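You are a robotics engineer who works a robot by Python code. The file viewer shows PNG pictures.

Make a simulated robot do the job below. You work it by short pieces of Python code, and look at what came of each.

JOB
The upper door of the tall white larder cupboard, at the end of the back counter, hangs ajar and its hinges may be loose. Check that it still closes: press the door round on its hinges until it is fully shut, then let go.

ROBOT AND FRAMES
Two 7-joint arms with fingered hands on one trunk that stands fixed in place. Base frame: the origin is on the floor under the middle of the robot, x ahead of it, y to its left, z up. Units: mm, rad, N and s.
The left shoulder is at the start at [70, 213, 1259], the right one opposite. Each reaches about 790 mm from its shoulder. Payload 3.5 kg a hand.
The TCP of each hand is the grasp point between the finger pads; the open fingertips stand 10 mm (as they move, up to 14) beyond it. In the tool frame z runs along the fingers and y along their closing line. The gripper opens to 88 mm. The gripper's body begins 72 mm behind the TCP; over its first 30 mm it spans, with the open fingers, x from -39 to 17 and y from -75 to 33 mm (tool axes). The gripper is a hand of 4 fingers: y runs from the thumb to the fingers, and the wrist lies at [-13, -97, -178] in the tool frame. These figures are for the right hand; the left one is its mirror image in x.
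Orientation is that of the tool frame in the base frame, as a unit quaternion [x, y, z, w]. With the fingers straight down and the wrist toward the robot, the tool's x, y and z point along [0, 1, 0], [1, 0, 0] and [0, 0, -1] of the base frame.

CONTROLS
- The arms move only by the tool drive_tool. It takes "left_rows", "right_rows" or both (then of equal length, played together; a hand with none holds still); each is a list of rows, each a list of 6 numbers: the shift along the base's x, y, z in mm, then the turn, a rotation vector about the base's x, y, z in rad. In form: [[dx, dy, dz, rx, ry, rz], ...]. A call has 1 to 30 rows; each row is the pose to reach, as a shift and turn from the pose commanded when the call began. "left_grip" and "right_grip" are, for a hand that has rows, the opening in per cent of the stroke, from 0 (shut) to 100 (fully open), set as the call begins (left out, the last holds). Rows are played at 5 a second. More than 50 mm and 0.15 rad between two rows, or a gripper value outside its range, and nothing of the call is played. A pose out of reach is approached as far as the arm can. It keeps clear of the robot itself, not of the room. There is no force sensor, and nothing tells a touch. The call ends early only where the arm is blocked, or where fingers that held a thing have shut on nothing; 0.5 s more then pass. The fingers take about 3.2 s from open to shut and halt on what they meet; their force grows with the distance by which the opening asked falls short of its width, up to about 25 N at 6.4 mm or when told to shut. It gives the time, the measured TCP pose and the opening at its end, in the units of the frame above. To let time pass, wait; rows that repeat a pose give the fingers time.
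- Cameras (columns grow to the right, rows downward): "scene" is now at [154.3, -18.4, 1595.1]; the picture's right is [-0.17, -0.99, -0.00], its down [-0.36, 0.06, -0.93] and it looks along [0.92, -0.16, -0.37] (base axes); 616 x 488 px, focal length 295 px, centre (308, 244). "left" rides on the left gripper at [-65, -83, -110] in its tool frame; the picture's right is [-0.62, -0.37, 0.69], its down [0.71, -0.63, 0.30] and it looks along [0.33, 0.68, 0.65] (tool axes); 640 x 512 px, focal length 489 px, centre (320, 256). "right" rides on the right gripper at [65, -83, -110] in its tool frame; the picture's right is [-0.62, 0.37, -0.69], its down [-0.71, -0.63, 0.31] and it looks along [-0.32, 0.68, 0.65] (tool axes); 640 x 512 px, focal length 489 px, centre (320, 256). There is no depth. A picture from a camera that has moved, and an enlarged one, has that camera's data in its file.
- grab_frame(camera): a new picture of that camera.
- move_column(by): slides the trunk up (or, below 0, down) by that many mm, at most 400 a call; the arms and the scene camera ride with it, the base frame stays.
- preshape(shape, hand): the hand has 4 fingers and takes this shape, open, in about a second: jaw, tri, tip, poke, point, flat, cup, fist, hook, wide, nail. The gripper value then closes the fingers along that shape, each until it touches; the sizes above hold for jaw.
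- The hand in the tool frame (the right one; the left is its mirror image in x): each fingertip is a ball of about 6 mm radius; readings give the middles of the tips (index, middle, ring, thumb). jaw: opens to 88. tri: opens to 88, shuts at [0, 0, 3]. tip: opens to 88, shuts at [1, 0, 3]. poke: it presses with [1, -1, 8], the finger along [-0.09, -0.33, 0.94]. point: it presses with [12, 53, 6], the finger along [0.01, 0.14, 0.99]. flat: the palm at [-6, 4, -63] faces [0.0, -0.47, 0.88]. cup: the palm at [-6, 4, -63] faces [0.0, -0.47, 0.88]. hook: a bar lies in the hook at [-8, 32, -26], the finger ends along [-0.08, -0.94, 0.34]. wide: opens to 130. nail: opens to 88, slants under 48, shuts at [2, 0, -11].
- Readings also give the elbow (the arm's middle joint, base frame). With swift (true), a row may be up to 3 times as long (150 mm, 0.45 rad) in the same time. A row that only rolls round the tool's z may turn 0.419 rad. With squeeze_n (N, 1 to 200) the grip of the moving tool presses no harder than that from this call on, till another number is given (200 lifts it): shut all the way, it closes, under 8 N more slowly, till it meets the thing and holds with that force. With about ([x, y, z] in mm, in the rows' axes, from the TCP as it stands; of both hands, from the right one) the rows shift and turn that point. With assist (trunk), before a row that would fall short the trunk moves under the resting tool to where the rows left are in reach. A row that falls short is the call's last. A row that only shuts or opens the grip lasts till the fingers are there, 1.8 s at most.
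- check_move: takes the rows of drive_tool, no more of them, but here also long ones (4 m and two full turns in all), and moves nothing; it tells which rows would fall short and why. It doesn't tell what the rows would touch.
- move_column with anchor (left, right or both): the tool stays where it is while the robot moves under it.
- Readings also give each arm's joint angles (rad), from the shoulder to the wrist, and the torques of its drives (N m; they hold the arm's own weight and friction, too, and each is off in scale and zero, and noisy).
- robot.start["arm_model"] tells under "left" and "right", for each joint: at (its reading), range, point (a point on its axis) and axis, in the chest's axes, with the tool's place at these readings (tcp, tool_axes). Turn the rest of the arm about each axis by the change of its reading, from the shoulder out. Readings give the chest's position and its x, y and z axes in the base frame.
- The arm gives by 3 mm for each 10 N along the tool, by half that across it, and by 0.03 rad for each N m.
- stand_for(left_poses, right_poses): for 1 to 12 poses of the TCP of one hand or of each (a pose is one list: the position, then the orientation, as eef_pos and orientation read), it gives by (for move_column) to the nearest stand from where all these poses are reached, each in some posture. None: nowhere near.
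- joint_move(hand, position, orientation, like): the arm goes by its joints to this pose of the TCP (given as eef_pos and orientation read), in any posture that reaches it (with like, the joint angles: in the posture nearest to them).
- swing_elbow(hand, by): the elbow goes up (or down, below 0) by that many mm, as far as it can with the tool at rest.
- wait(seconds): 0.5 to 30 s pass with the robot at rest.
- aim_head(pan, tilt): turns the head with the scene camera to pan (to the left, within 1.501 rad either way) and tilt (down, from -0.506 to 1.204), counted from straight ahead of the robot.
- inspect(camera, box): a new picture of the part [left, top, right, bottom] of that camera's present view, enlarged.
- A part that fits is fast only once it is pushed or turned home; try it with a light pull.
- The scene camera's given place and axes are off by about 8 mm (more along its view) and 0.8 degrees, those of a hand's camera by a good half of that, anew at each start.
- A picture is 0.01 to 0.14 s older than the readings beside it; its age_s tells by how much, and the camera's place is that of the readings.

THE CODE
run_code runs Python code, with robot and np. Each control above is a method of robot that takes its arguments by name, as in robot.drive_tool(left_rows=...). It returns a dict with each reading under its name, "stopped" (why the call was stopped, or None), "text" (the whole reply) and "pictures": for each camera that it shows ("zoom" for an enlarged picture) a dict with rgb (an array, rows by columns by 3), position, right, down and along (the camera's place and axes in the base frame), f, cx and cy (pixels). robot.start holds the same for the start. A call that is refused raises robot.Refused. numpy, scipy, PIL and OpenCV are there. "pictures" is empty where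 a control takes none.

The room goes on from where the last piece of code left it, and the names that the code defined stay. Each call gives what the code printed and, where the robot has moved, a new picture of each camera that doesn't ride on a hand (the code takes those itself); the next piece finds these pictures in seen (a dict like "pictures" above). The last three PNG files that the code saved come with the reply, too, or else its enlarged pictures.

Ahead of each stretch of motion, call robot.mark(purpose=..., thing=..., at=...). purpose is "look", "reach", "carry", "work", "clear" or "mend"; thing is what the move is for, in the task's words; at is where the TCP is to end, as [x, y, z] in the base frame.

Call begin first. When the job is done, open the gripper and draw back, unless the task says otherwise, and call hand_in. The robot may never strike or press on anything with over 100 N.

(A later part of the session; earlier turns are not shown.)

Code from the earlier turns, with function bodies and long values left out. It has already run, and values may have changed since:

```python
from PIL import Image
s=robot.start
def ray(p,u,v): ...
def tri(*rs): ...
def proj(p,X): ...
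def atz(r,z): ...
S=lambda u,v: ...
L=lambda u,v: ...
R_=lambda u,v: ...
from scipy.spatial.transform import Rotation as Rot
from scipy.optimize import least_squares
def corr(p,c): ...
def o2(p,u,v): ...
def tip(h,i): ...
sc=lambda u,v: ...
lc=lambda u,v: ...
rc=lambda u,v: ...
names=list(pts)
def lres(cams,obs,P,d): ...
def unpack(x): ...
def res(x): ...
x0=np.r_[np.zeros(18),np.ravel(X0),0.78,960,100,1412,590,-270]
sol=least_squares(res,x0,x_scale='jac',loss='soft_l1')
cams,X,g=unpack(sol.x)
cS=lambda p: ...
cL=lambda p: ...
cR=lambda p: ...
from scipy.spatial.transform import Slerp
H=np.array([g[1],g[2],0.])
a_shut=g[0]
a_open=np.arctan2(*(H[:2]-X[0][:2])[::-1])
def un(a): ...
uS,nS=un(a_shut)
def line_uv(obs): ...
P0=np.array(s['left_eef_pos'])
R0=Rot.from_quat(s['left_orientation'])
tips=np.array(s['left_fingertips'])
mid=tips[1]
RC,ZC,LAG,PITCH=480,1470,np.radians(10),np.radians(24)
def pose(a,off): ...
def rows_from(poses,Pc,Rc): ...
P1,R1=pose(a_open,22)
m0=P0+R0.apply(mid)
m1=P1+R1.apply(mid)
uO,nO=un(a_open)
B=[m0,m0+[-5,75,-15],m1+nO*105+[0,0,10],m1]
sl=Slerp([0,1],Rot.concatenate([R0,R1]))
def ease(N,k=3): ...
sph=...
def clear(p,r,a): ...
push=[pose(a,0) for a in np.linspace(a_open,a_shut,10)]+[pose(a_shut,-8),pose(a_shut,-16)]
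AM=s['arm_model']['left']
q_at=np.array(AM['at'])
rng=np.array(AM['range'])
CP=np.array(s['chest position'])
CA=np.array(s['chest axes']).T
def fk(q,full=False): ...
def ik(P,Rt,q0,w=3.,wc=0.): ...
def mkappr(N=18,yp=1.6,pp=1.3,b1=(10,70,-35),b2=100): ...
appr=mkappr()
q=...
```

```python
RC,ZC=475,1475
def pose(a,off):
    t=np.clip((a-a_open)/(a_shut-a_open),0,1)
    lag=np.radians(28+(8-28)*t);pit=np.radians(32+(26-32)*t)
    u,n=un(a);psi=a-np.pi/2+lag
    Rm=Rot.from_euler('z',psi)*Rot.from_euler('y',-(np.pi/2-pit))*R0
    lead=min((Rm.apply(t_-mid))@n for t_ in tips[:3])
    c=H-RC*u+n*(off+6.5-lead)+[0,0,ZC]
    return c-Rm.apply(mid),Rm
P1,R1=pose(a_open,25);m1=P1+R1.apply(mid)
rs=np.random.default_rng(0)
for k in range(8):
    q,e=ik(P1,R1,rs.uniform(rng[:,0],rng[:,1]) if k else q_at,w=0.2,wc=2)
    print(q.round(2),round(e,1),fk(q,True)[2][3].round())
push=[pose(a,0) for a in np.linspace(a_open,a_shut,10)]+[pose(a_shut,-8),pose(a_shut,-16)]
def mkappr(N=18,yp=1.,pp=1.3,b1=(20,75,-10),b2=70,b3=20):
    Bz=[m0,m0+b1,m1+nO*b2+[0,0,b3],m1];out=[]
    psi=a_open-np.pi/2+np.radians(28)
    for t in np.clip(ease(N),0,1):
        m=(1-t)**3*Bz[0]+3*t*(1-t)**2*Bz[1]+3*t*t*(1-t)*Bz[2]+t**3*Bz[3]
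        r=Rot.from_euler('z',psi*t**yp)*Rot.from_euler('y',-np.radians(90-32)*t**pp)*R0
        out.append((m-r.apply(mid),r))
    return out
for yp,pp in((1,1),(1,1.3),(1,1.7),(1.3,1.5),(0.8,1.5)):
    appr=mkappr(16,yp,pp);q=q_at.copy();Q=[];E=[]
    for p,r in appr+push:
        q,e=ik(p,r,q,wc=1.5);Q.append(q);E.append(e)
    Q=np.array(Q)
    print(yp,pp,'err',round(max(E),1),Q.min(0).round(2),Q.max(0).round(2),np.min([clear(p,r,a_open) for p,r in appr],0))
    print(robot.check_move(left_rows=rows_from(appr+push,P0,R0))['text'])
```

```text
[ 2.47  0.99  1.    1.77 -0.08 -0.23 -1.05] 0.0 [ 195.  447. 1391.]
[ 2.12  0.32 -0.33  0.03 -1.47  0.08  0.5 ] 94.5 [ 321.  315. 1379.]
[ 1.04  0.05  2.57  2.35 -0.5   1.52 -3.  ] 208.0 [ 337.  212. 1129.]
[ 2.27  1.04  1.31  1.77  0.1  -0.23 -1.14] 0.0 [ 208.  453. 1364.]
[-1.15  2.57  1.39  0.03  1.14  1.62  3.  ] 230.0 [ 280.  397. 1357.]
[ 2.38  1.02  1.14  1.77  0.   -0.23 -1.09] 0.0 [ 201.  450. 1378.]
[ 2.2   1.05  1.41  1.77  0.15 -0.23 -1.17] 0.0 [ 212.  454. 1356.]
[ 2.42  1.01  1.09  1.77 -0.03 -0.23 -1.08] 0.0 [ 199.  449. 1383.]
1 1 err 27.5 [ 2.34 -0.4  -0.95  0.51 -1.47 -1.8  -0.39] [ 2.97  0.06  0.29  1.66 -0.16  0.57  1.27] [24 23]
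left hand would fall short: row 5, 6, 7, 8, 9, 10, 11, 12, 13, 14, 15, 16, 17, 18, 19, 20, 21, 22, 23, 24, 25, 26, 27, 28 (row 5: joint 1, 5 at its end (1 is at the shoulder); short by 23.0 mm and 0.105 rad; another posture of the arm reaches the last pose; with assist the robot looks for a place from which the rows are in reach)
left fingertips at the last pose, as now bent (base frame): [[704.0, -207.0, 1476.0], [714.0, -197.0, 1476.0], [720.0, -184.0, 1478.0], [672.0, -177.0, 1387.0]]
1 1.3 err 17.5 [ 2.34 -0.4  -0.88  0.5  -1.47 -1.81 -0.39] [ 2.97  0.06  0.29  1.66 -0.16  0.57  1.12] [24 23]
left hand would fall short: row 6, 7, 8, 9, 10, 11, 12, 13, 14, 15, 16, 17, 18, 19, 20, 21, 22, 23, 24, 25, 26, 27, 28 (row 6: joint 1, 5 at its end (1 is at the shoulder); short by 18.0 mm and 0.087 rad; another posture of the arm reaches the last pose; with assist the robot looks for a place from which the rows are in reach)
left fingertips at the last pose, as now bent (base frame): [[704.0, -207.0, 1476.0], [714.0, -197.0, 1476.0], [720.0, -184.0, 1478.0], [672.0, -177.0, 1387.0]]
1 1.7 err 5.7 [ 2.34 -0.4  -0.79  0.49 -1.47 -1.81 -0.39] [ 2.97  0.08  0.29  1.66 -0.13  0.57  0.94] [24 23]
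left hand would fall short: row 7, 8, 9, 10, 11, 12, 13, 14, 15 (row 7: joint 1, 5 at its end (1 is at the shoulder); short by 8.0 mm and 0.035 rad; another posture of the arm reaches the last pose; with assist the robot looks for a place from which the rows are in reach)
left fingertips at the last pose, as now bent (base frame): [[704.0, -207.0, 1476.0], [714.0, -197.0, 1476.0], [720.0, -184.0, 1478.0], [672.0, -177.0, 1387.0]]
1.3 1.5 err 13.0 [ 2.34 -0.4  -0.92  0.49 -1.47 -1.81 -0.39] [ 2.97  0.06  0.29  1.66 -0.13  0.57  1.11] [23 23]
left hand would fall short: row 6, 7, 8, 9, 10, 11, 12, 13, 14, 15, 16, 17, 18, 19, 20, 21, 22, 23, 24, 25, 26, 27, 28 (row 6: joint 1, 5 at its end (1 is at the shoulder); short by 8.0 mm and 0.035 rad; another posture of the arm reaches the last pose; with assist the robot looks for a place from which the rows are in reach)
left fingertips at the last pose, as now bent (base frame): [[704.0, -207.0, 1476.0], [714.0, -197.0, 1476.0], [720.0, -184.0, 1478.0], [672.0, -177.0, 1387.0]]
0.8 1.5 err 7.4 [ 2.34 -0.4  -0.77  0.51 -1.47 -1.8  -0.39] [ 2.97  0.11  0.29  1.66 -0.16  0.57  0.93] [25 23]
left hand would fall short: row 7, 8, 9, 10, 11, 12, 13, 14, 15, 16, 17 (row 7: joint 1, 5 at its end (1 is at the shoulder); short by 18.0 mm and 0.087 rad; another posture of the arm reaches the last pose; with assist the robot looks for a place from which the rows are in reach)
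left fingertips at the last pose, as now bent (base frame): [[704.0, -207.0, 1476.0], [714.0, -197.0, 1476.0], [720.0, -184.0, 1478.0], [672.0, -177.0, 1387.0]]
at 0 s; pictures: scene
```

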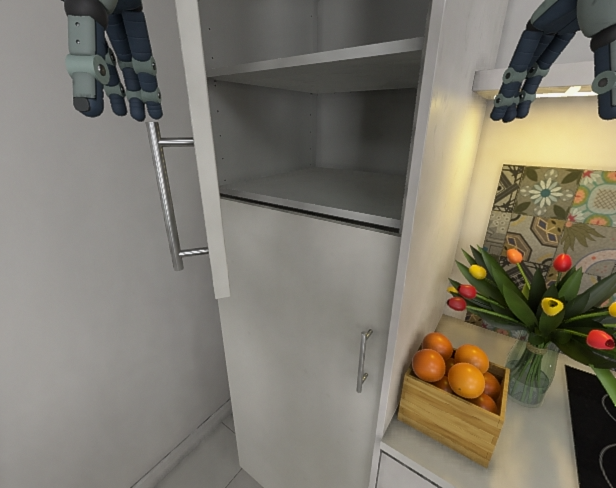

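```python
off0=P0-fk(q_at)[0];dR0=(R0*fk(q_at)[1].inv()).as_rotvec()
cands={}
for nm,seed in (('a',[2.47,0.99,1.,1.77,-0.08,-0.23,-1.05]),('b',[2.75,0.7,0.5,1.7,-0.5,-0.15,-0.85]),('c',[2.0,1.05,1.7,1.77,0.3,-0.2,-1.2])):
    q1,e=ik(P1,R1,np.array(seed),w=0.5);print(nm,q1.round(2),e)
    ap=[]
    for t in ease(14):
        p,r=fk(q_at+(q1-q_at)*t);p=p+off0*(1-t);r=Rot.from_rotvec(dR0*(1-t))*r;ap.append((p,r))
        print('  ',(p+r.apply(mid)).round(),(r*R0.inv()).as_rotvec().round(2),clear(p,r,a_open))
    cands[nm]=ap
    print(robot.check_move(left_rows=rows_from(ap+push,P0,R0))['text'])
```

```text
a [ 2.47  0.99  1.    1.77 -0.08 -0.23 -1.05] 6.488869672075044e-06
   [ 462.   87. 1595.] [-0.02  0.01 -0.05] (22, 21)
   [ 487.   91. 1580.] [-0.06  0.02 -0.15] (-2, 21)
   [ 519.   93. 1556.] [-0.12  0.02 -0.3 ] (-1, 19)
   [ 545.   93. 1533.] [-0.18 -0.01 -0.43] (4, 16)
   [ 565.   90. 1512.] [-0.25 -0.05 -0.55] (17, 11)
   [ 579.   85. 1493.] [-0.31 -0.12 -0.65] (29, 5)
   [ 588.   80. 1479.] [-0.37 -0.21 -0.74] (30, -1)
   [ 593.   76. 1469.] [-0.42 -0.31 -0.81] (31, -4)
   [ 595.   74. 1463.] [-0.46 -0.42 -0.85] (35, -6)
   [ 593.   74. 1462.] [-0.48 -0.54 -0.88] (40, -5)
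   [ 589.   79. 1464.] [-0.49 -0.68 -0.88] (42, 0)
   [ 582.   87. 1469.] [-0.49 -0.81 -0.87] (41, 9)
   [ 576.   95. 1473.] [-0.47 -0.9  -0.85] (38, 18)
   [ 572.   99. 1475.] [-0.46 -0.94 -0.83] (37, 22)
every row is in reach
left fingertips at the last pose, as now bent (base frame): [[704.0, -207.0, 1476.0], [714.0, -197.0, 1476.0], [720.0, -184.0, 1478.0], [672.0, -177.0, 1387.0]]
b [ 2.76  0.78  0.45  1.75 -0.5  -0.19 -0.84] 0.0001350595765824992
   [ 460.   89. 1598.] [-0.   -0.   -0.04] (24, 23)
   [ 483.   97. 1589.] [-0.02 -0.01 -0.12] (4, 28)
   [ 513.  107. 1573.] [-0.04 -0.04 -0.25] (-4, 33)
   [ 538.  113. 1555.] [-0.07 -0.08 -0.36] (20, 36)
   [ 559.  115. 1537.] [-0.1  -0.13 -0.48] (24, 36)
   [ 575.  115. 1520.] [-0.14 -0.19 -0.58] (34, 34)
   [ 586.  112. 1504.] [-0.19 -0.27 -0.67] (43, 30)
   [ 592.  108. 1491.] [-0.23 -0.36 -0.75] (49, 26)
   [ 595.  103. 1482.] [-0.28 -0.47 -0.81] (51, 22)
   [ 593.   99. 1475.] [-0.33 -0.58 -0.85] (51, 18)
   [ 589.   97. 1473.] [-0.38 -0.7  -0.87] (49, 17)
   [ 582.   96. 1473.] [-0.42 -0.82 -0.86] (43, 18)
   [ 576.   98. 1474.] [-0.45 -0.9  -0.85] (39, 21)
   [ 572.   99. 1475.] [-0.46 -0.94 -0.83] (37, 22)
every row is in reach
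left fingertips at the last pose, as now bent (base frame): [[704.0, -207.0, 1476.0], [714.0, -197.0, 1476.0], [720.0, -184.0, 1478.0], [672.0, -177.0, 1387.0]]
c [ 2.    1.05  1.69  1.77  0.3  -0.22 -1.24] 5.5123035605728896e-05
   [ 465.   81. 1590.] [-0.03  0.03 -0.07] (18, 15)
   [ 494.   75. 1565.] [-0.09  0.06 -0.2 ] (-14, 4)
   [ 528.   61. 1529.] [-0.19  0.09 -0.37] (-21, -9)
   [ 552.   46. 1498.] [-0.29  0.09 -0.53] (-9, -9)
   [ 568.   31. 1472.] [-0.39  0.05 -0.66] (-7, -9)
   [ 577.   18. 1455.] [-0.49 -0.01 -0.77] (-18, -13)
   [ 582.   10. 1444.] [-0.57 -0.1  -0.85] (-6, -14)
   [ 584.    7. 1441.] [-0.63 -0.22 -0.91] (1, -11)
   [ 585.   11. 1443.] [-0.66 -0.35 -0.94] (9, -9)
   [ 584.   23. 1449.] [-0.67 -0.5  -0.95] (15, -9)
   [ 582.   42. 1457.] [-0.64 -0.65 -0.93] (21, -9)
   [ 578.   68. 1466.] [-0.57 -0.8  -0.89] (30, -8)
   [ 575.   88. 1472.] [-0.5  -0.89 -0.85] (35, 12)
   [ 572.   99. 1475.] [-0.46 -0.94 -0.83] (37, 22)
every row is in reach
left fingertips at the last pose, as now bent (base frame): [[704.0, -207.0, 1476.0], [714.0, -197.0, 1476.0], [720.0, -184.0, 1478.0], [672.0, -177.0, 1387.0]]
at 0 s; pictures: scene
```

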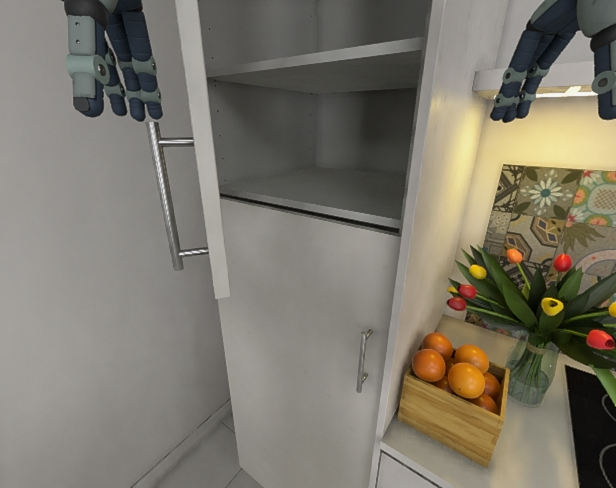

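```python
q1,e=ik(P1,R1,np.array([2.75,0.7,0.5,1.7,-0.5,-0.15,-0.85]),w=0.5)
def mk(b1,b2,N=15,k=1.35):
    Bz=[m0,m0+b1,m1+b2,m1];ap=[]
    for t in np.clip(ease(N),0,1):
        r=Rot.from_rotvec(dR0*(1-t))*fk(q_at+(q1-q_at)*t**1.15)[1]
        w=t+0.45*t*(1-t)
        m=(1-w)**3*Bz[0]+3*w*(1-w)**2*Bz[1]+3*w*w*(1-w)*Bz[2]+w**3*Bz[3]
        ap.append((m-r.apply(mid),r))
    return ap
appr=mk((20,85,-10),(5,75,25))
prev=(P0,R0)
for p,r in appr:
    print(p.round(),(p+r.apply(mid)).round(),clear(p,r,a_open),round(np.linalg.norm(p-prev[0])),round((r*prev[1].inv()).magnitude(),3));prev=(p,r)
print(robot.check_move(left_rows=rows_from(appr+push,P0,R0))['text'])
print([clear(*pose(a,0),a) for a in np.linspace(a_open,a_shut,5)])
```

```text
[ 402.   85. 1603.] [ 451.   93. 1600.] (33, 29) 11 0.022
[ 409.  104. 1599.] [ 458.  109. 1596.] (28, 43) 20 0.056
[ 422.  127. 1588.] [ 472.  127. 1586.] (25, 60) 29 0.096
[ 438.  145. 1574.] [ 487.  140. 1573.] (27, 70) 27 0.105
[ 454.  158. 1558.] [ 503.  148. 1559.] (33, 76) 26 0.112
[ 471.  166. 1542.] [ 518.  151. 1545.] (38, 78) 25 0.116
[ 487.  171. 1525.] [ 532.  151. 1532.] (43, 77) 24 0.12
[ 502.  171. 1508.] [ 545.  149. 1519.] (47, 73) 22 0.123
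[ 515.  168. 1493.] [ 555.  143. 1508.] (50, 67) 21 0.125
[ 525.  162. 1478.] [ 562.  136. 1498.] (51, 60) 19 0.127
[ 534.  154. 1465.] [ 568.  128. 1490.] (51, 51) 18 0.128
[ 541.  143. 1453.] [ 571.  119. 1484.] (48, 42) 17 0.129
[ 545.  130. 1443.] [ 573.  109. 1479.] (43, 32) 17 0.13
[ 548.  121. 1438.] [ 573.  103. 1476.] (39, 26) 11 0.087
[ 548.  117. 1435.] [ 572.   99. 1475.] (37, 23) 5 0.044
every row is in reach
left fingertips at the last pose, as now bent (base frame): [[704.0, -207.0, 1476.0], [714.0, -197.0, 1476.0], [720.0, -184.0, 1478.0], [672.0, -177.0, 1387.0]]
[(25, -3), (29, -3), (34, -2), (38, -3), (41, -3)]
at 0 s; pictures: scene
```

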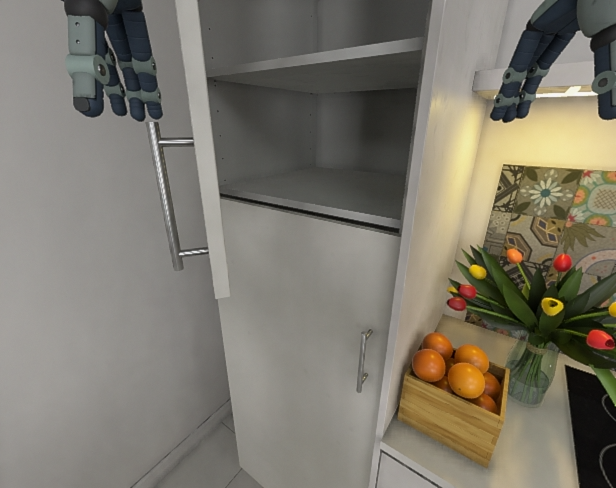

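```python
robot.mark(purpose='reach',thing='upper door of the larder cupboard',at=[float(v) for v in appr[-1][0]])
r=robot.drive_tool(left_rows=rows_from(appr,P0,R0));print(r['text']);rA=r
Pc,Rc=appr[-1]
def snap(cs,tag):
    for c in cs:
        p=robot.grab_frame(camera=c)['pictures'][c];globals()[tag+'_'+c]=p
        im=Image.fromarray(p['rgb']);im.resize((im.width*2,im.height*2),Image.LANCZOS).save(tag+c+'.png')
snap(['left'],'p1')
```

```text
time_s: 4.3
left_eef_pos: [545.0, 118.9, 1439.0]
left_orientation: [0.827, 0.282, 0.155, 0.46]
left_finger_gap: 87.7
left_shape: jaw
left_fingertips: [[-4.6, 48.2, 2.1], [8.5, 48.8, 3.0], [22.8, 50.2, 0.1], [-0.3, -50.4, 1.0]]
left_joint angles: [2.836, 0.244, -0.241, 1.667, -1.23, 0.101, -0.482]
left_joint torques: [7.13, -5.24, 1.37, -5.85, -0.55, 0.34, 0.05]
left_elbow: [181.7, 291.0, 1524.6]
right_eef_pos: [391.7, -257.6, 1605.3]
right_orientation: [0.708, 0.706, -0.001, 0.001]
right_finger_gap: 87.8
right_shape: jaw
right_fingertips: [[5.4, 48.7, 2.3], [-9.3, 50.4, 3.5], [-22.3, 50.0, -0.6], [0.4, -49.8, 0.8]]
right_joint angles: [2.965, -0.033, -0.237, 0.508, 0.658, -1.892, -0.773]
right_joint torques: [9.43, 0.65, -0.18, -3.43, -0.25, 0.31, 0.1]
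right_elbow: [151.2, -209.4, 1543.4]
left joints allow a turn about the tool's z of: [1.047, -0.698]
trunk travel left (down, up): [-822.0, 18.0]
chest position: [3.2, 0.5, 1258.8]
chest axes: [[1.0, 0.0, -0.0022], [0.0, 1.0, -0.0003], [0.0022, 0.0003, 1.0]]
head pan, tilt: [-0.173, 0.375]
at 4 s; pictures: scene, p1left.png
```

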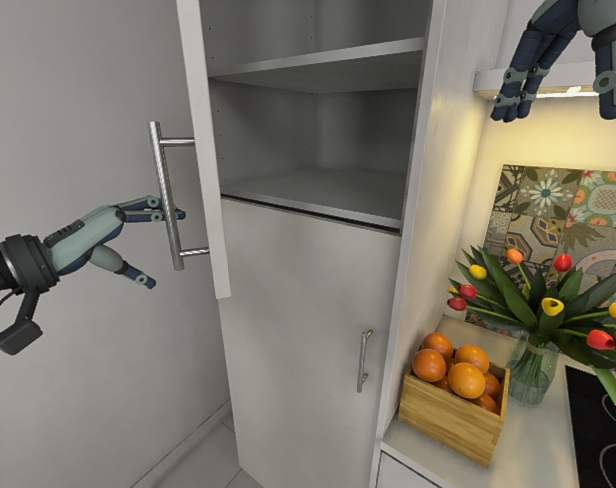

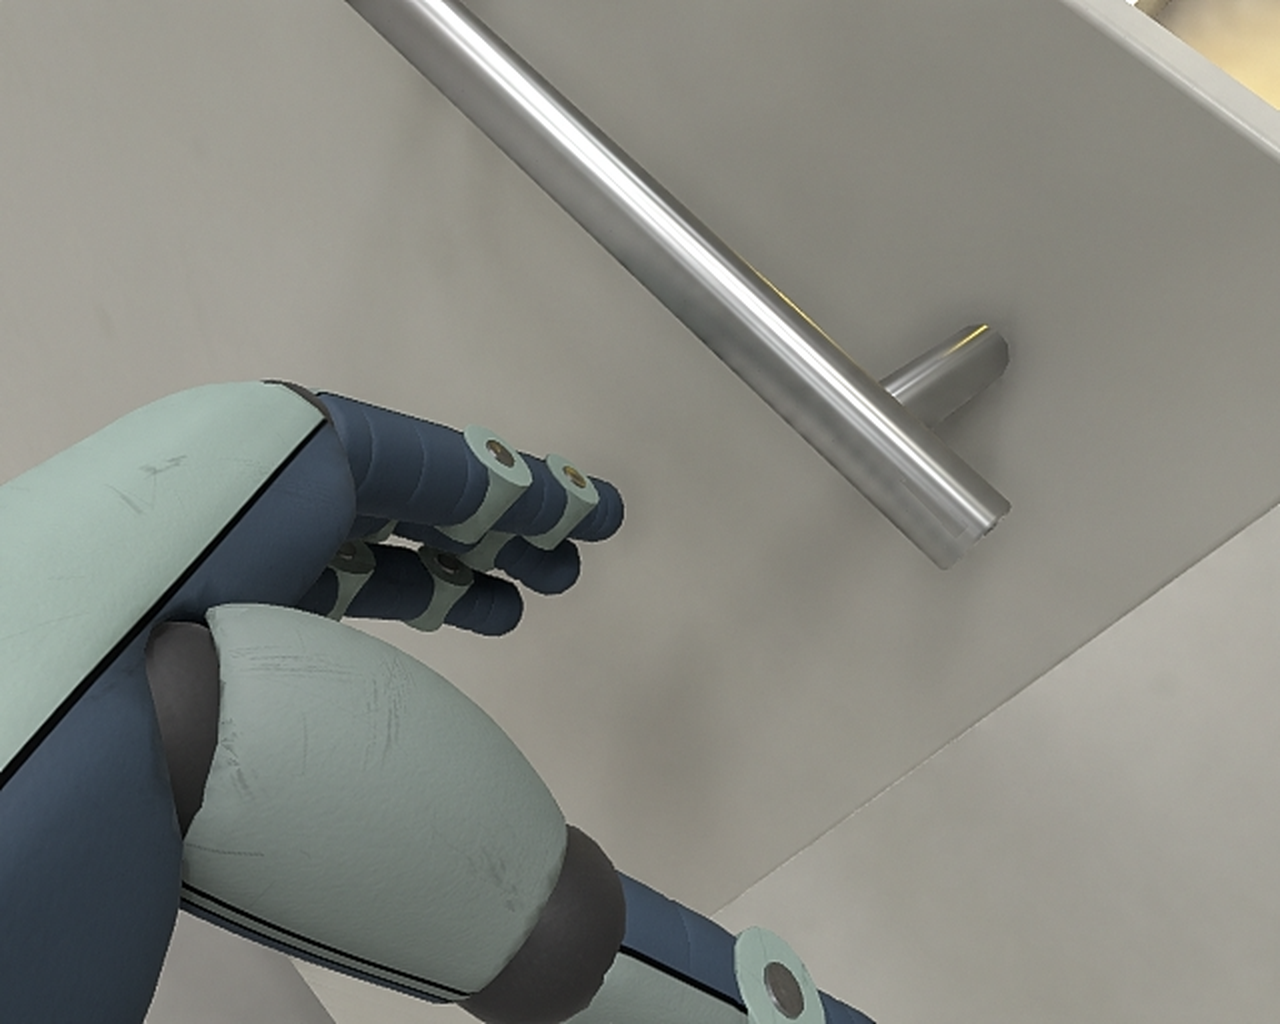

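```python
pl=cL(p1_left)
print('handle bottom pred',2*proj(pl,X[2]),'seen 978,541')
print('post base pred',2*proj(pl,H-549*uO+[0,0,1449]),'seen 985,352')
print('bottom edge',[atz(ray(pl,u/2,v/2),1405) for u,v in((1279,502),(1000,707),(715,915))], [ (2*proj(pl,H-rr*uO+[0,0,1405])).round() for rr in (570,530,470,420)])
print(tri(ray(pl,978/2,541/2),ray(cS(z1),183,363),ray(cL(p0_left),439,310)))
print(Pc,Rc.as_quat(),(Rot.from_quat(rA['left_orientation'])*Rc.inv()).as_rotvec(),fk(np.array(rA['left_joint angles']))[0])
print([(Pc+Rc.apply(t)).round(1) for t in tips])
print(robot.check_move(left_rows=[[0,0,0,0,0,0]])['text'])
a_stop=a_shut-16/RC
Ltot=25+(a_stop-a_open)*RC
w=np.array([4,7,7,7,8,10,12]+[14]*13+[12,10,8,6,4],float);ss=np.cumsum(w)/w.sum()*Ltot
arc=[pose(a_open,25-x) if x<25 else pose(a_open+(x-25)/RC,0) for x in ss]
print(Ltot,w.sum(),len(arc))
print(robot.check_move(left_rows=rows_from(arc+push[-3:],Pc,Rc))['text'])
```

```text
handle bottom pred [976.549 514.425] seen 978,541
post base pred [976.8   336.933] seen 985,352
bottom edge [array([ 484.9,   65.3, 1405. ]), array([ 539. ,   74.2, 1405. ]), array([ 650.6,   91. , 1405. ])] [array([1325.,  438.]), array([1111.,  600.]), array([904., 758.]), array([789., 846.])]
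(array([ 500.5,   89. , 1427.1]), [0.7, 1.3, 1.0])
[ 548.446  116.777 1435.205] [0.828 0.282 0.156 0.459] [-0.003  0.001  0.   ] [ 543.201  117.433 1438.555]
[array([ 561.5,   92.3, 1475. ]), array([ 572.5,   99.4, 1475. ]), array([ 582.8,  109.5, 1477.7]), array([ 532.4,  137.1, 1391.9])]
every row is in reach
left fingertips at the last pose, as now bent (base frame): [[559.0, 93.0, 1476.0], [571.0, 100.0, 1476.0], [581.0, 111.0, 1478.0], [531.0, 138.0, 1392.0]]
299.9345897486957 277.0 25
every row is in reach
left fingertips at the last pose, as now bent (base frame): [[704.0, -207.0, 1476.0], [714.0, -197.0, 1476.0], [720.0, -184.0, 1478.0], [672.0, -176.0, 1387.0]]
at 4 s; pictures: scene
```

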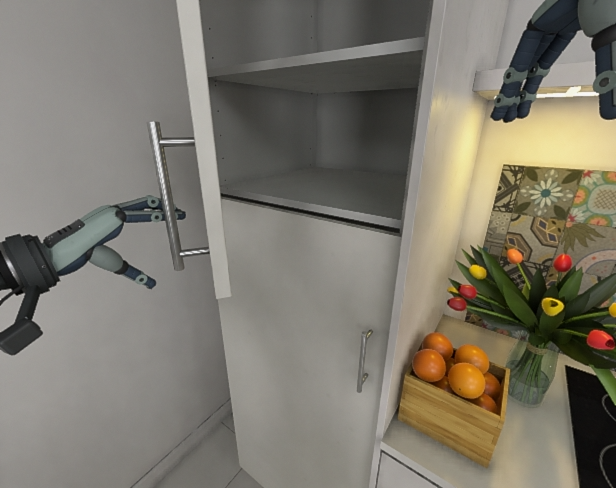

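```python
robot.mark(purpose='work',thing='upper door of the larder cupboard',at=[float(v) for v in pose(a_shut,0)[0]])
r=robot.drive_tool(left_rows=rows_from(arc,Pc,Rc));print(r['stopped'],r['text']);rB=r
Pc,Rc=arc[-1];print(Pc)
snap(['left','right'],'p2')
```

```text
None time_s: 10.6
left_eef_pos: [665.9, -165.0, 1433.6]
left_orientation: [0.764, 0.37, 0.231, 0.474]
left_finger_gap: 87.8
left_shape: jaw
left_fingertips: [[-5.2, 49.7, 1.7], [8.5, 48.8, 3.0], [22.8, 50.2, 0.1], [-0.3, -50.4, 1.0]]
left_joint angles: [2.47, -0.23, 0.489, 1.117, -0.183, 0.403, -0.182]
left_joint torques: [10.24, 7.13, 0.71, -6.77, -0.33, 0.45, 0.0]
left_elbow: [262.6, 130.4, 1466.7]
right_eef_pos: [391.6, -260.2, 1604.6]
right_orientation: [0.708, 0.706, -0.001, 0.001]
right_finger_gap: 87.8
right_shape: jaw
right_fingertips: [[5.4, 48.7, 2.3], [-9.3, 50.4, 3.5], [-22.3, 50.0, -0.6], [0.4, -49.8, 0.8]]
right_joint angles: [2.971, -0.033, -0.236, 0.515, 0.665, -1.888, -0.778]
right_joint torques: [10.05, 0.6, -0.24, -3.24, -0.23, 0.27, 0.09]
right_elbow: [146.4, -211.4, 1545.8]
left joints allow a turn about the tool's z of: [0.698, -0.524]
trunk travel left (down, up): [-822.0, 18.0]
chest position: [4.4, -0.7, 1259.4]
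chest axes: [[1.0, 0.0, -0.0028], [0.0, 1.0, 0.0008], [0.0028, -0.0008, 1.0]]
head pan, tilt: [-0.173, 0.375]
[ 668.554 -166.251 1432.593]
at 11 s; pictures: scene, p2left.png, p2right.png
```

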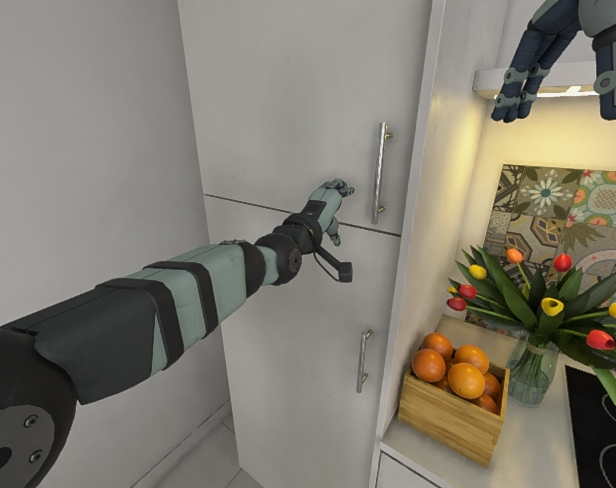

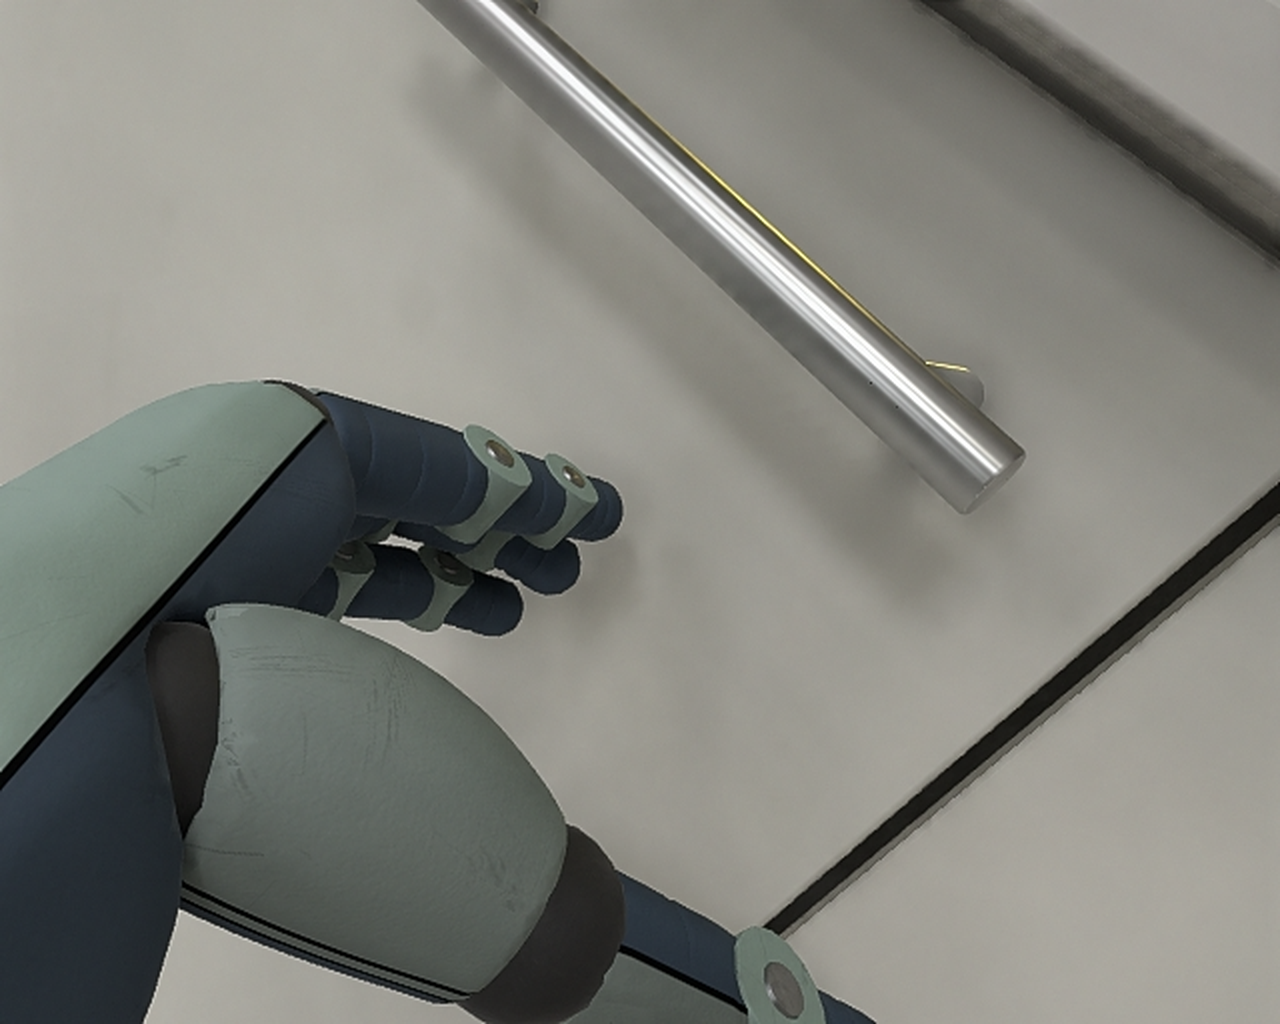

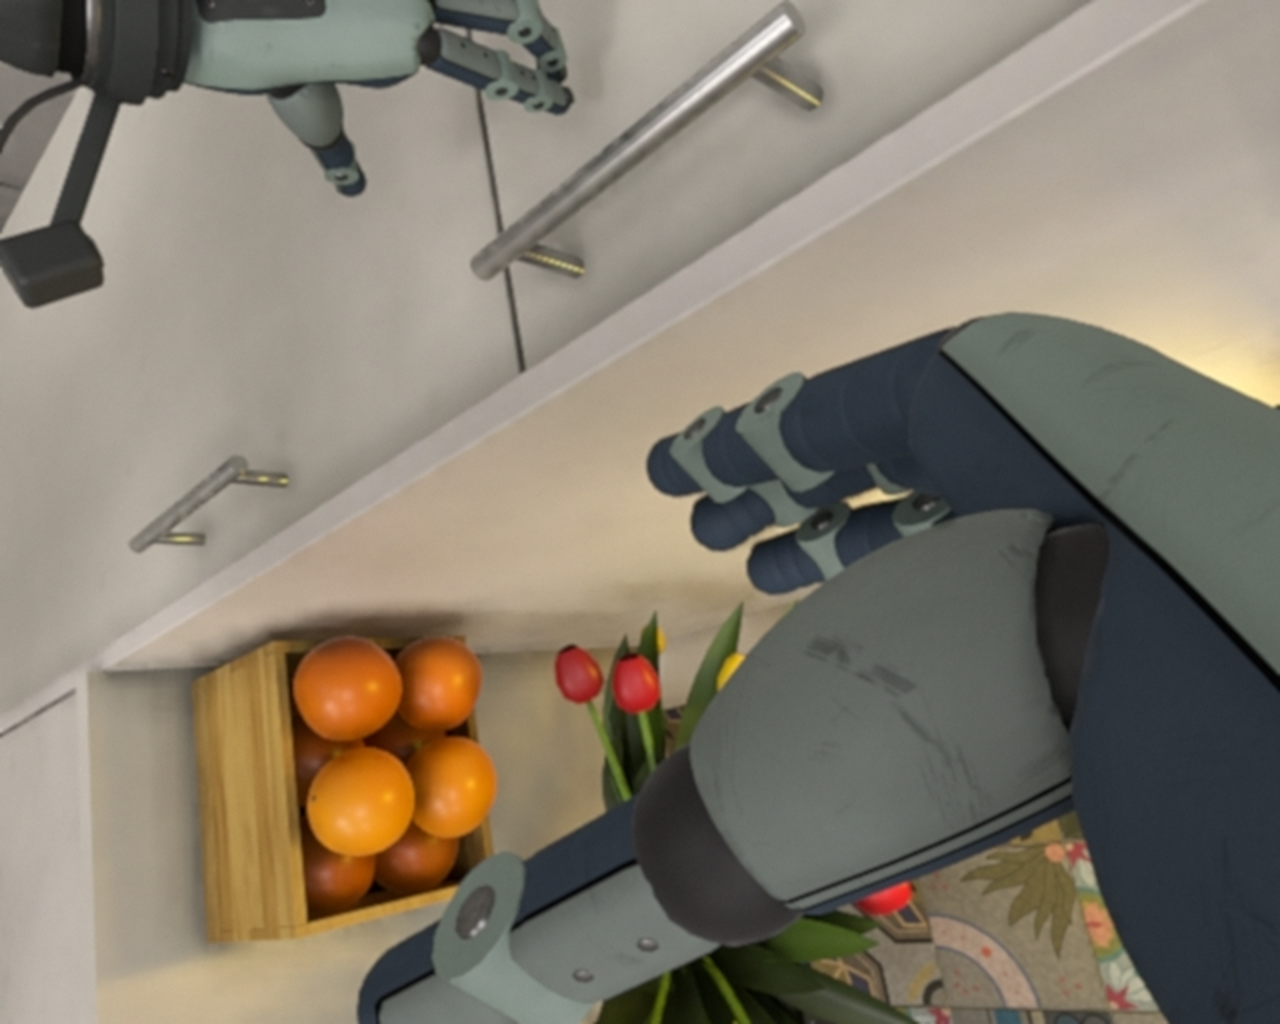

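```python
for nm,cam,box in [('y1','scene',[320,110,440,245]),('y2','right',[220,0,420,200]),('y3','scene',[190,170,290,230])]:
    p=robot.inspect(camera=cam,box=box)['pictures']['zoom'];globals()[nm]=p
    Image.fromarray(p['rgb']).save(nm+'.png')
def dc(P): q=np.array(P)-H;return np.array([-q@uS,q@nS,q[2]]).round(1)
ps=cS(seen['scene']);pr=cR(p2_right);pl=cL(p2_left)
t_=tri(ray(ps,374.5,222),ray(pr,484/2,268/2),ray(pl,996/2,484/2));print('upper handle bottom',dc(t_[0]),t_[1])
t_=tri(ray(ps,384,123),ray(pr,792/2,18/2));print('upper handle top',dc(t_[0]),t_[1])
t_=tri(ray(pr,581/2,268/2),ray(pl,962/2,390/2));print('upper post base',dc(t_[0]),t_[1])
print('lower handle',dc(X[4]),dc(X[5]))
for t in rB['left_fingertips']: print(dc(np.array(rB['left_eef_pos'])+Rot.from_quat(rB['left_orientation']).apply(t)))
t_=tri(ray(ps,351,190),ray(pr,561/2,100/2),ray(pl,597/2,511/2));print('index tip seen',dc(t_[0]),t_[1])
```

```text
upper handle bottom [ 544.9   34.1 1428.9] [2.4, 1.3, 1.4]
upper handle top [ 549.1   40.8 1596.5] [0.5, 0.5]
upper post base [ 545.3   -3.1 1447.9] [0.5, 0.5]
lower handle [ 547.8   38.5 1188.1] [ 547.7   38.5 1023.6]
[ 489.3   25.3 1477.4]
[ 475.6   26.3 1476. ]
[ 461.7   30.  1478.6]
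[ 489.8   70.6 1388. ]
index tip seen [ 488.6   22.5 1479.1] [1.3, 0.8, 0.7]
at 11 s; pictures: y1.png, y2.png, y3.png
```

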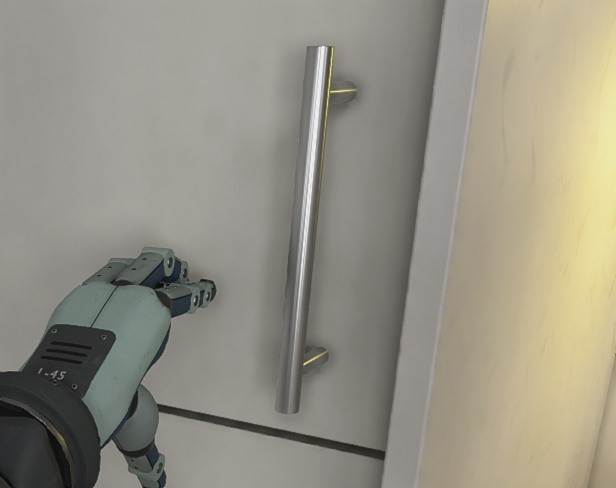

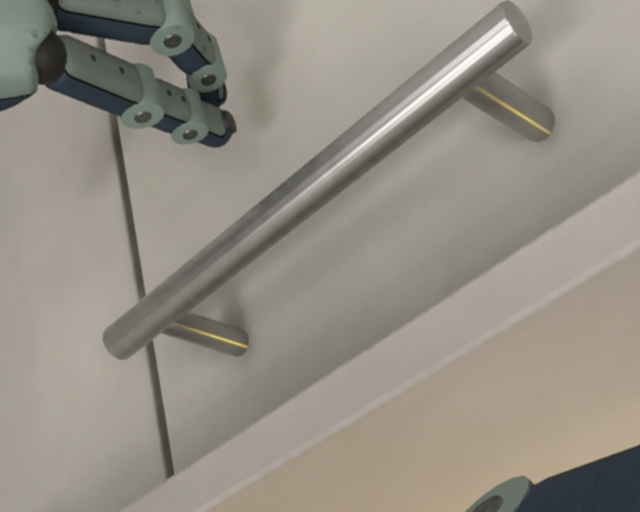

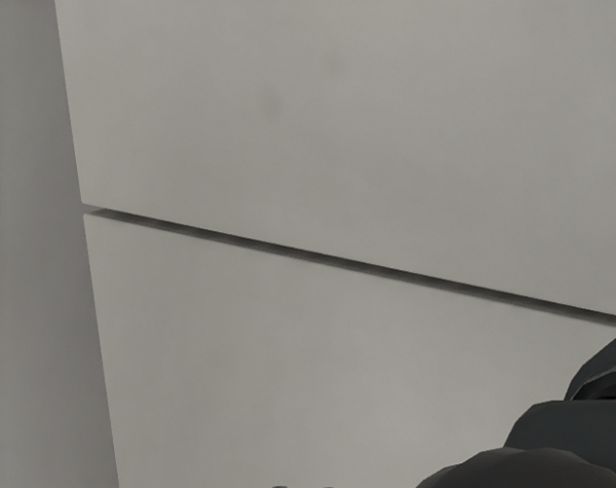

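```python
fin=[(Pc-nS*d,Rc) for d in (5,11,16,19,21)]
robot.mark(purpose='work',thing='upper door of the larder cupboard',at=[float(v) for v in fin[-1][0]])
r=robot.drive_tool(left_rows=rows_from(fin,Pc,Rc));rC=r
Pc,Rc=fin[-1]
print(r['stopped'],Pc);print('\n'.join(l for l in r['text'].split('\n') if not l.startswith('right')))
for t in r['left_fingertips']: print(dc(np.array(r['left_eef_pos'])+Rot.from_quat(r['left_orientation']).apply(t)))
for nm,cam,box in [('w1','scene',[320,110,440,245]),('w2','right',[220,0,420,200])]:
    p=robot.inspect(camera=cam,box=box)['pictures']['zoom'];globals()[nm]=p
    Image.fromarray(p['rgb']).save(nm+'.png')
snap(['left'],'p3')
```

```text
None [ 683.312 -181.19  1432.593]
time_s: 11.9
left_eef_pos: [680.3, -178.2, 1434.1]
left_orientation: [0.763, 0.37, 0.233, 0.477]
left_finger_gap: 87.2
left_shape: jaw
left_fingertips: [[-5.2, 49.7, 1.7], [8.7, 49.8, 3.5], [22.8, 50.2, 0.1], [-0.3, -50.4, 1.0]]
left_joint angles: [2.367, -0.253, 0.538, 0.948, -0.155, 0.328, -0.236]
left_joint torques: [9.85, 5.36, 0.92, -6.91, -0.31, 0.28, 0.01]
left_elbow: [283.7, 125.5, 1440.7]
left joints allow a turn about the tool's z of: [0.524, -0.349]
trunk travel left (down, up): [-822.0, 18.0]
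chest position: [2.0, -0.4, 1259.4]
chest axes: [[1.0, 0.0001, -0.002], [-0.0001, 1.0, 0.0004], [0.002, -0.0004, 1.0]]
head pan, tilt: [-0.173, 0.375]
[ 488.4    6.1 1478.1]
[ 474.4    6.2 1477.4]
[ 460.7   10.8 1479.3]
[ 488.8   50.8 1388.3]
at 12 s; pictures: scene, w1.png, w2.png, p3left.png
```

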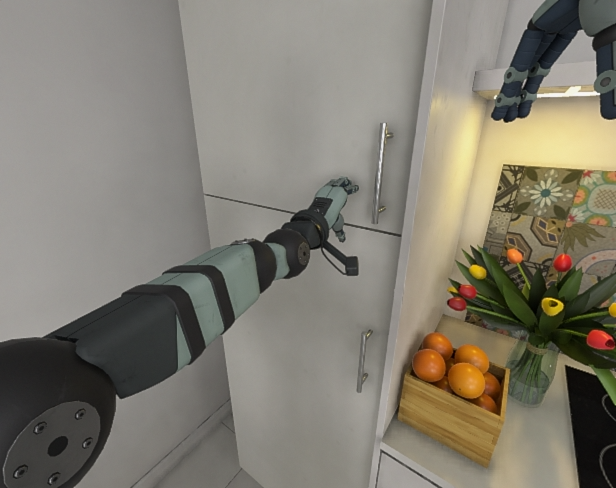

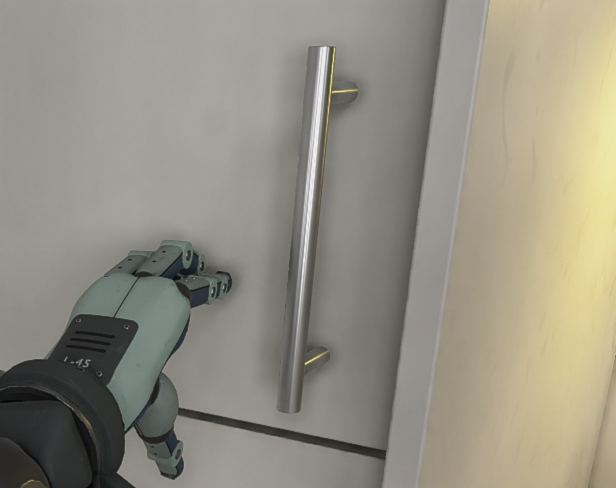

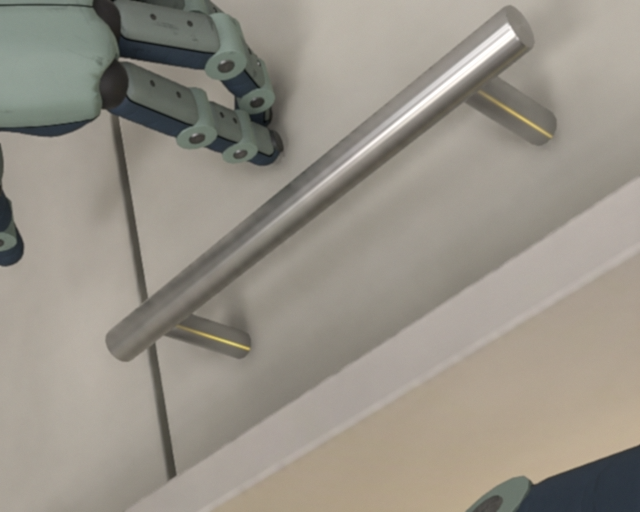

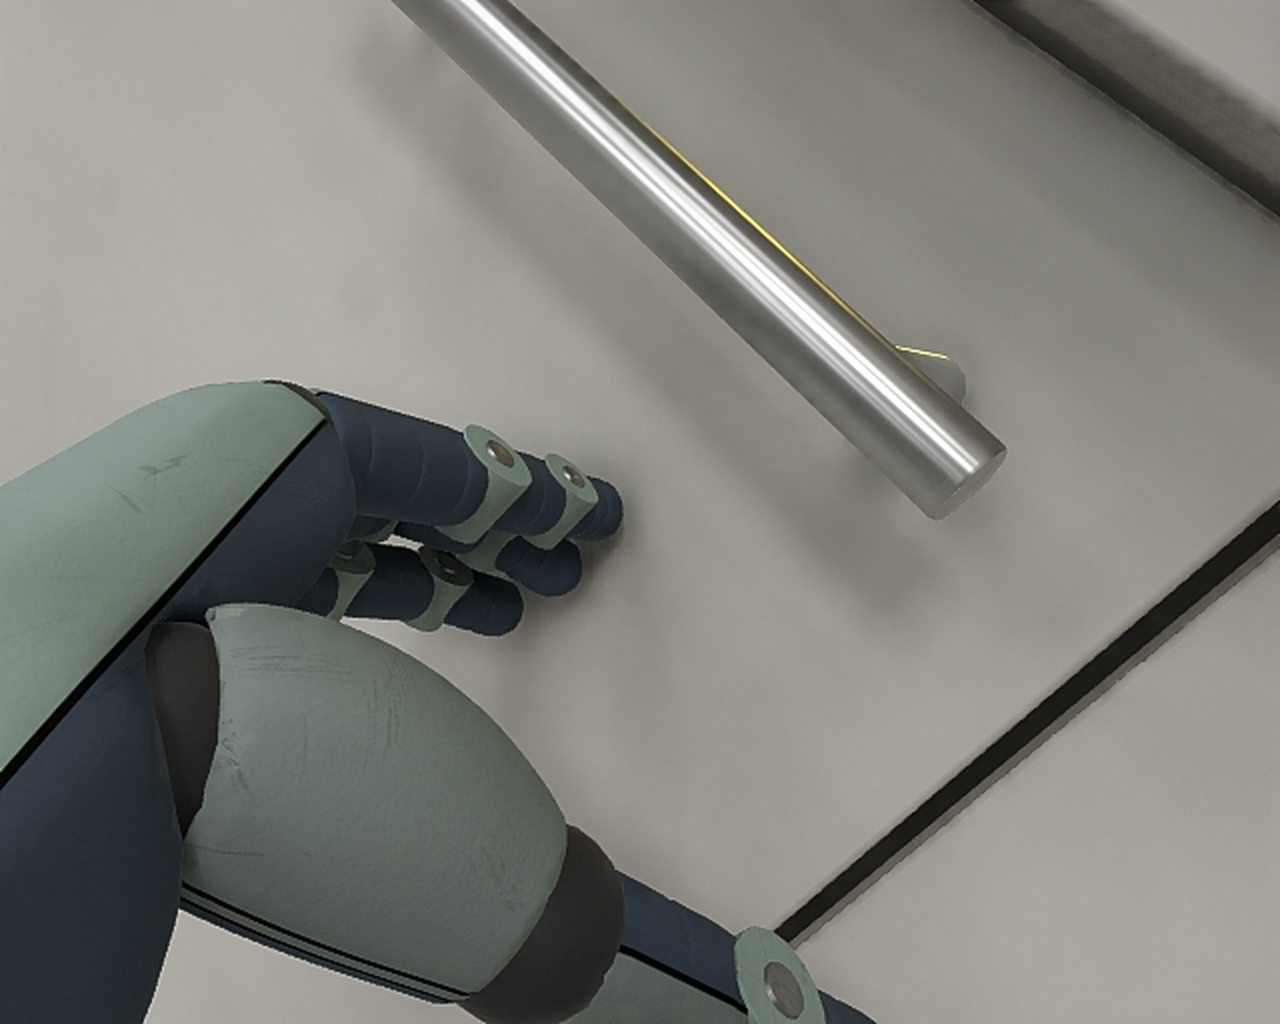

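```python
back=[(Pc+nS*270*t,Rc) for t in ease(11)]
ck=robot.check_move(left_rows=rows_from(back,Pc,Rc))['text'];print(ck)
if ck.startswith('every row'):
    robot.mark(purpose='clear',thing='upper door of the larder cupboard',at=[float(v) for v in back[-1][0]])
    r=robot.drive_tool(left_rows=rows_from(back,Pc,Rc));Pc,Rc=back[-1]
    print(r['stopped'],r['left_eef_pos'],r['left_finger_gap'],r['time_s'])
    for nm,cam,box in [('v1','scene',[320,110,440,245]),('v2','right',[220,0,420,200]),('v3','scene',[170,80,450,300])]:
        p=robot.inspect(camera=cam,box=box)['pictures']['zoom'];globals()[nm]=p
        Image.fromarray(p['rgb']).save(nm+'.png')
```

```text
every row is in reach
left fingertips at the last pose, as now bent (base frame): [[507.0, -7.0, 1477.0], [516.0, 4.0, 1475.0], [523.0, 16.0, 1478.0], [475.0, 25.0, 1388.0]]
None [493.9, 13.7, 1434.1] 88.0 15.2
at 15 s; pictures: scene, v1.png, v2.png, v3.png
```

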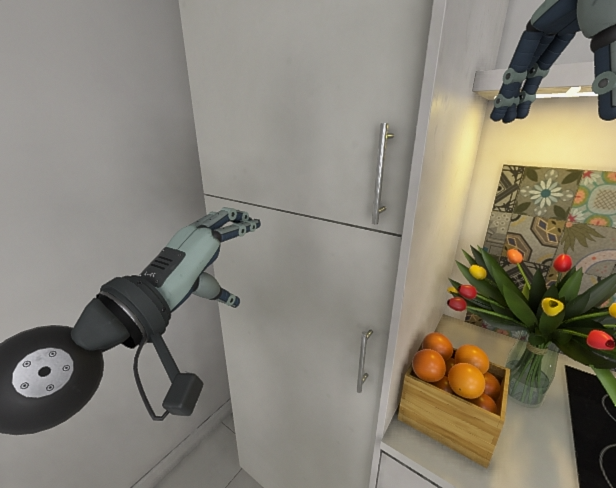

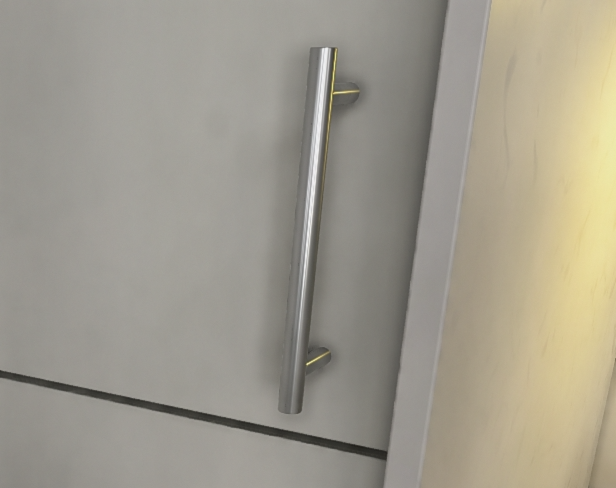

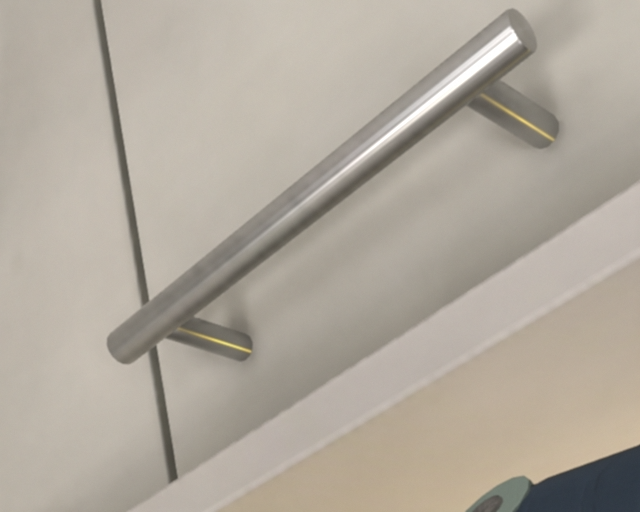

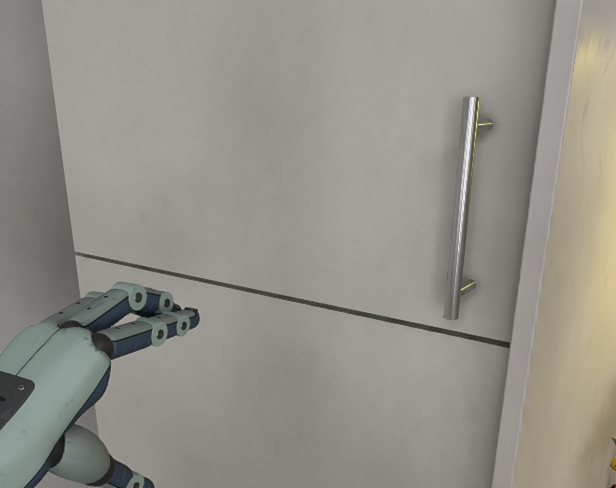

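Request:
hand_in()

```text
Handed in.
```

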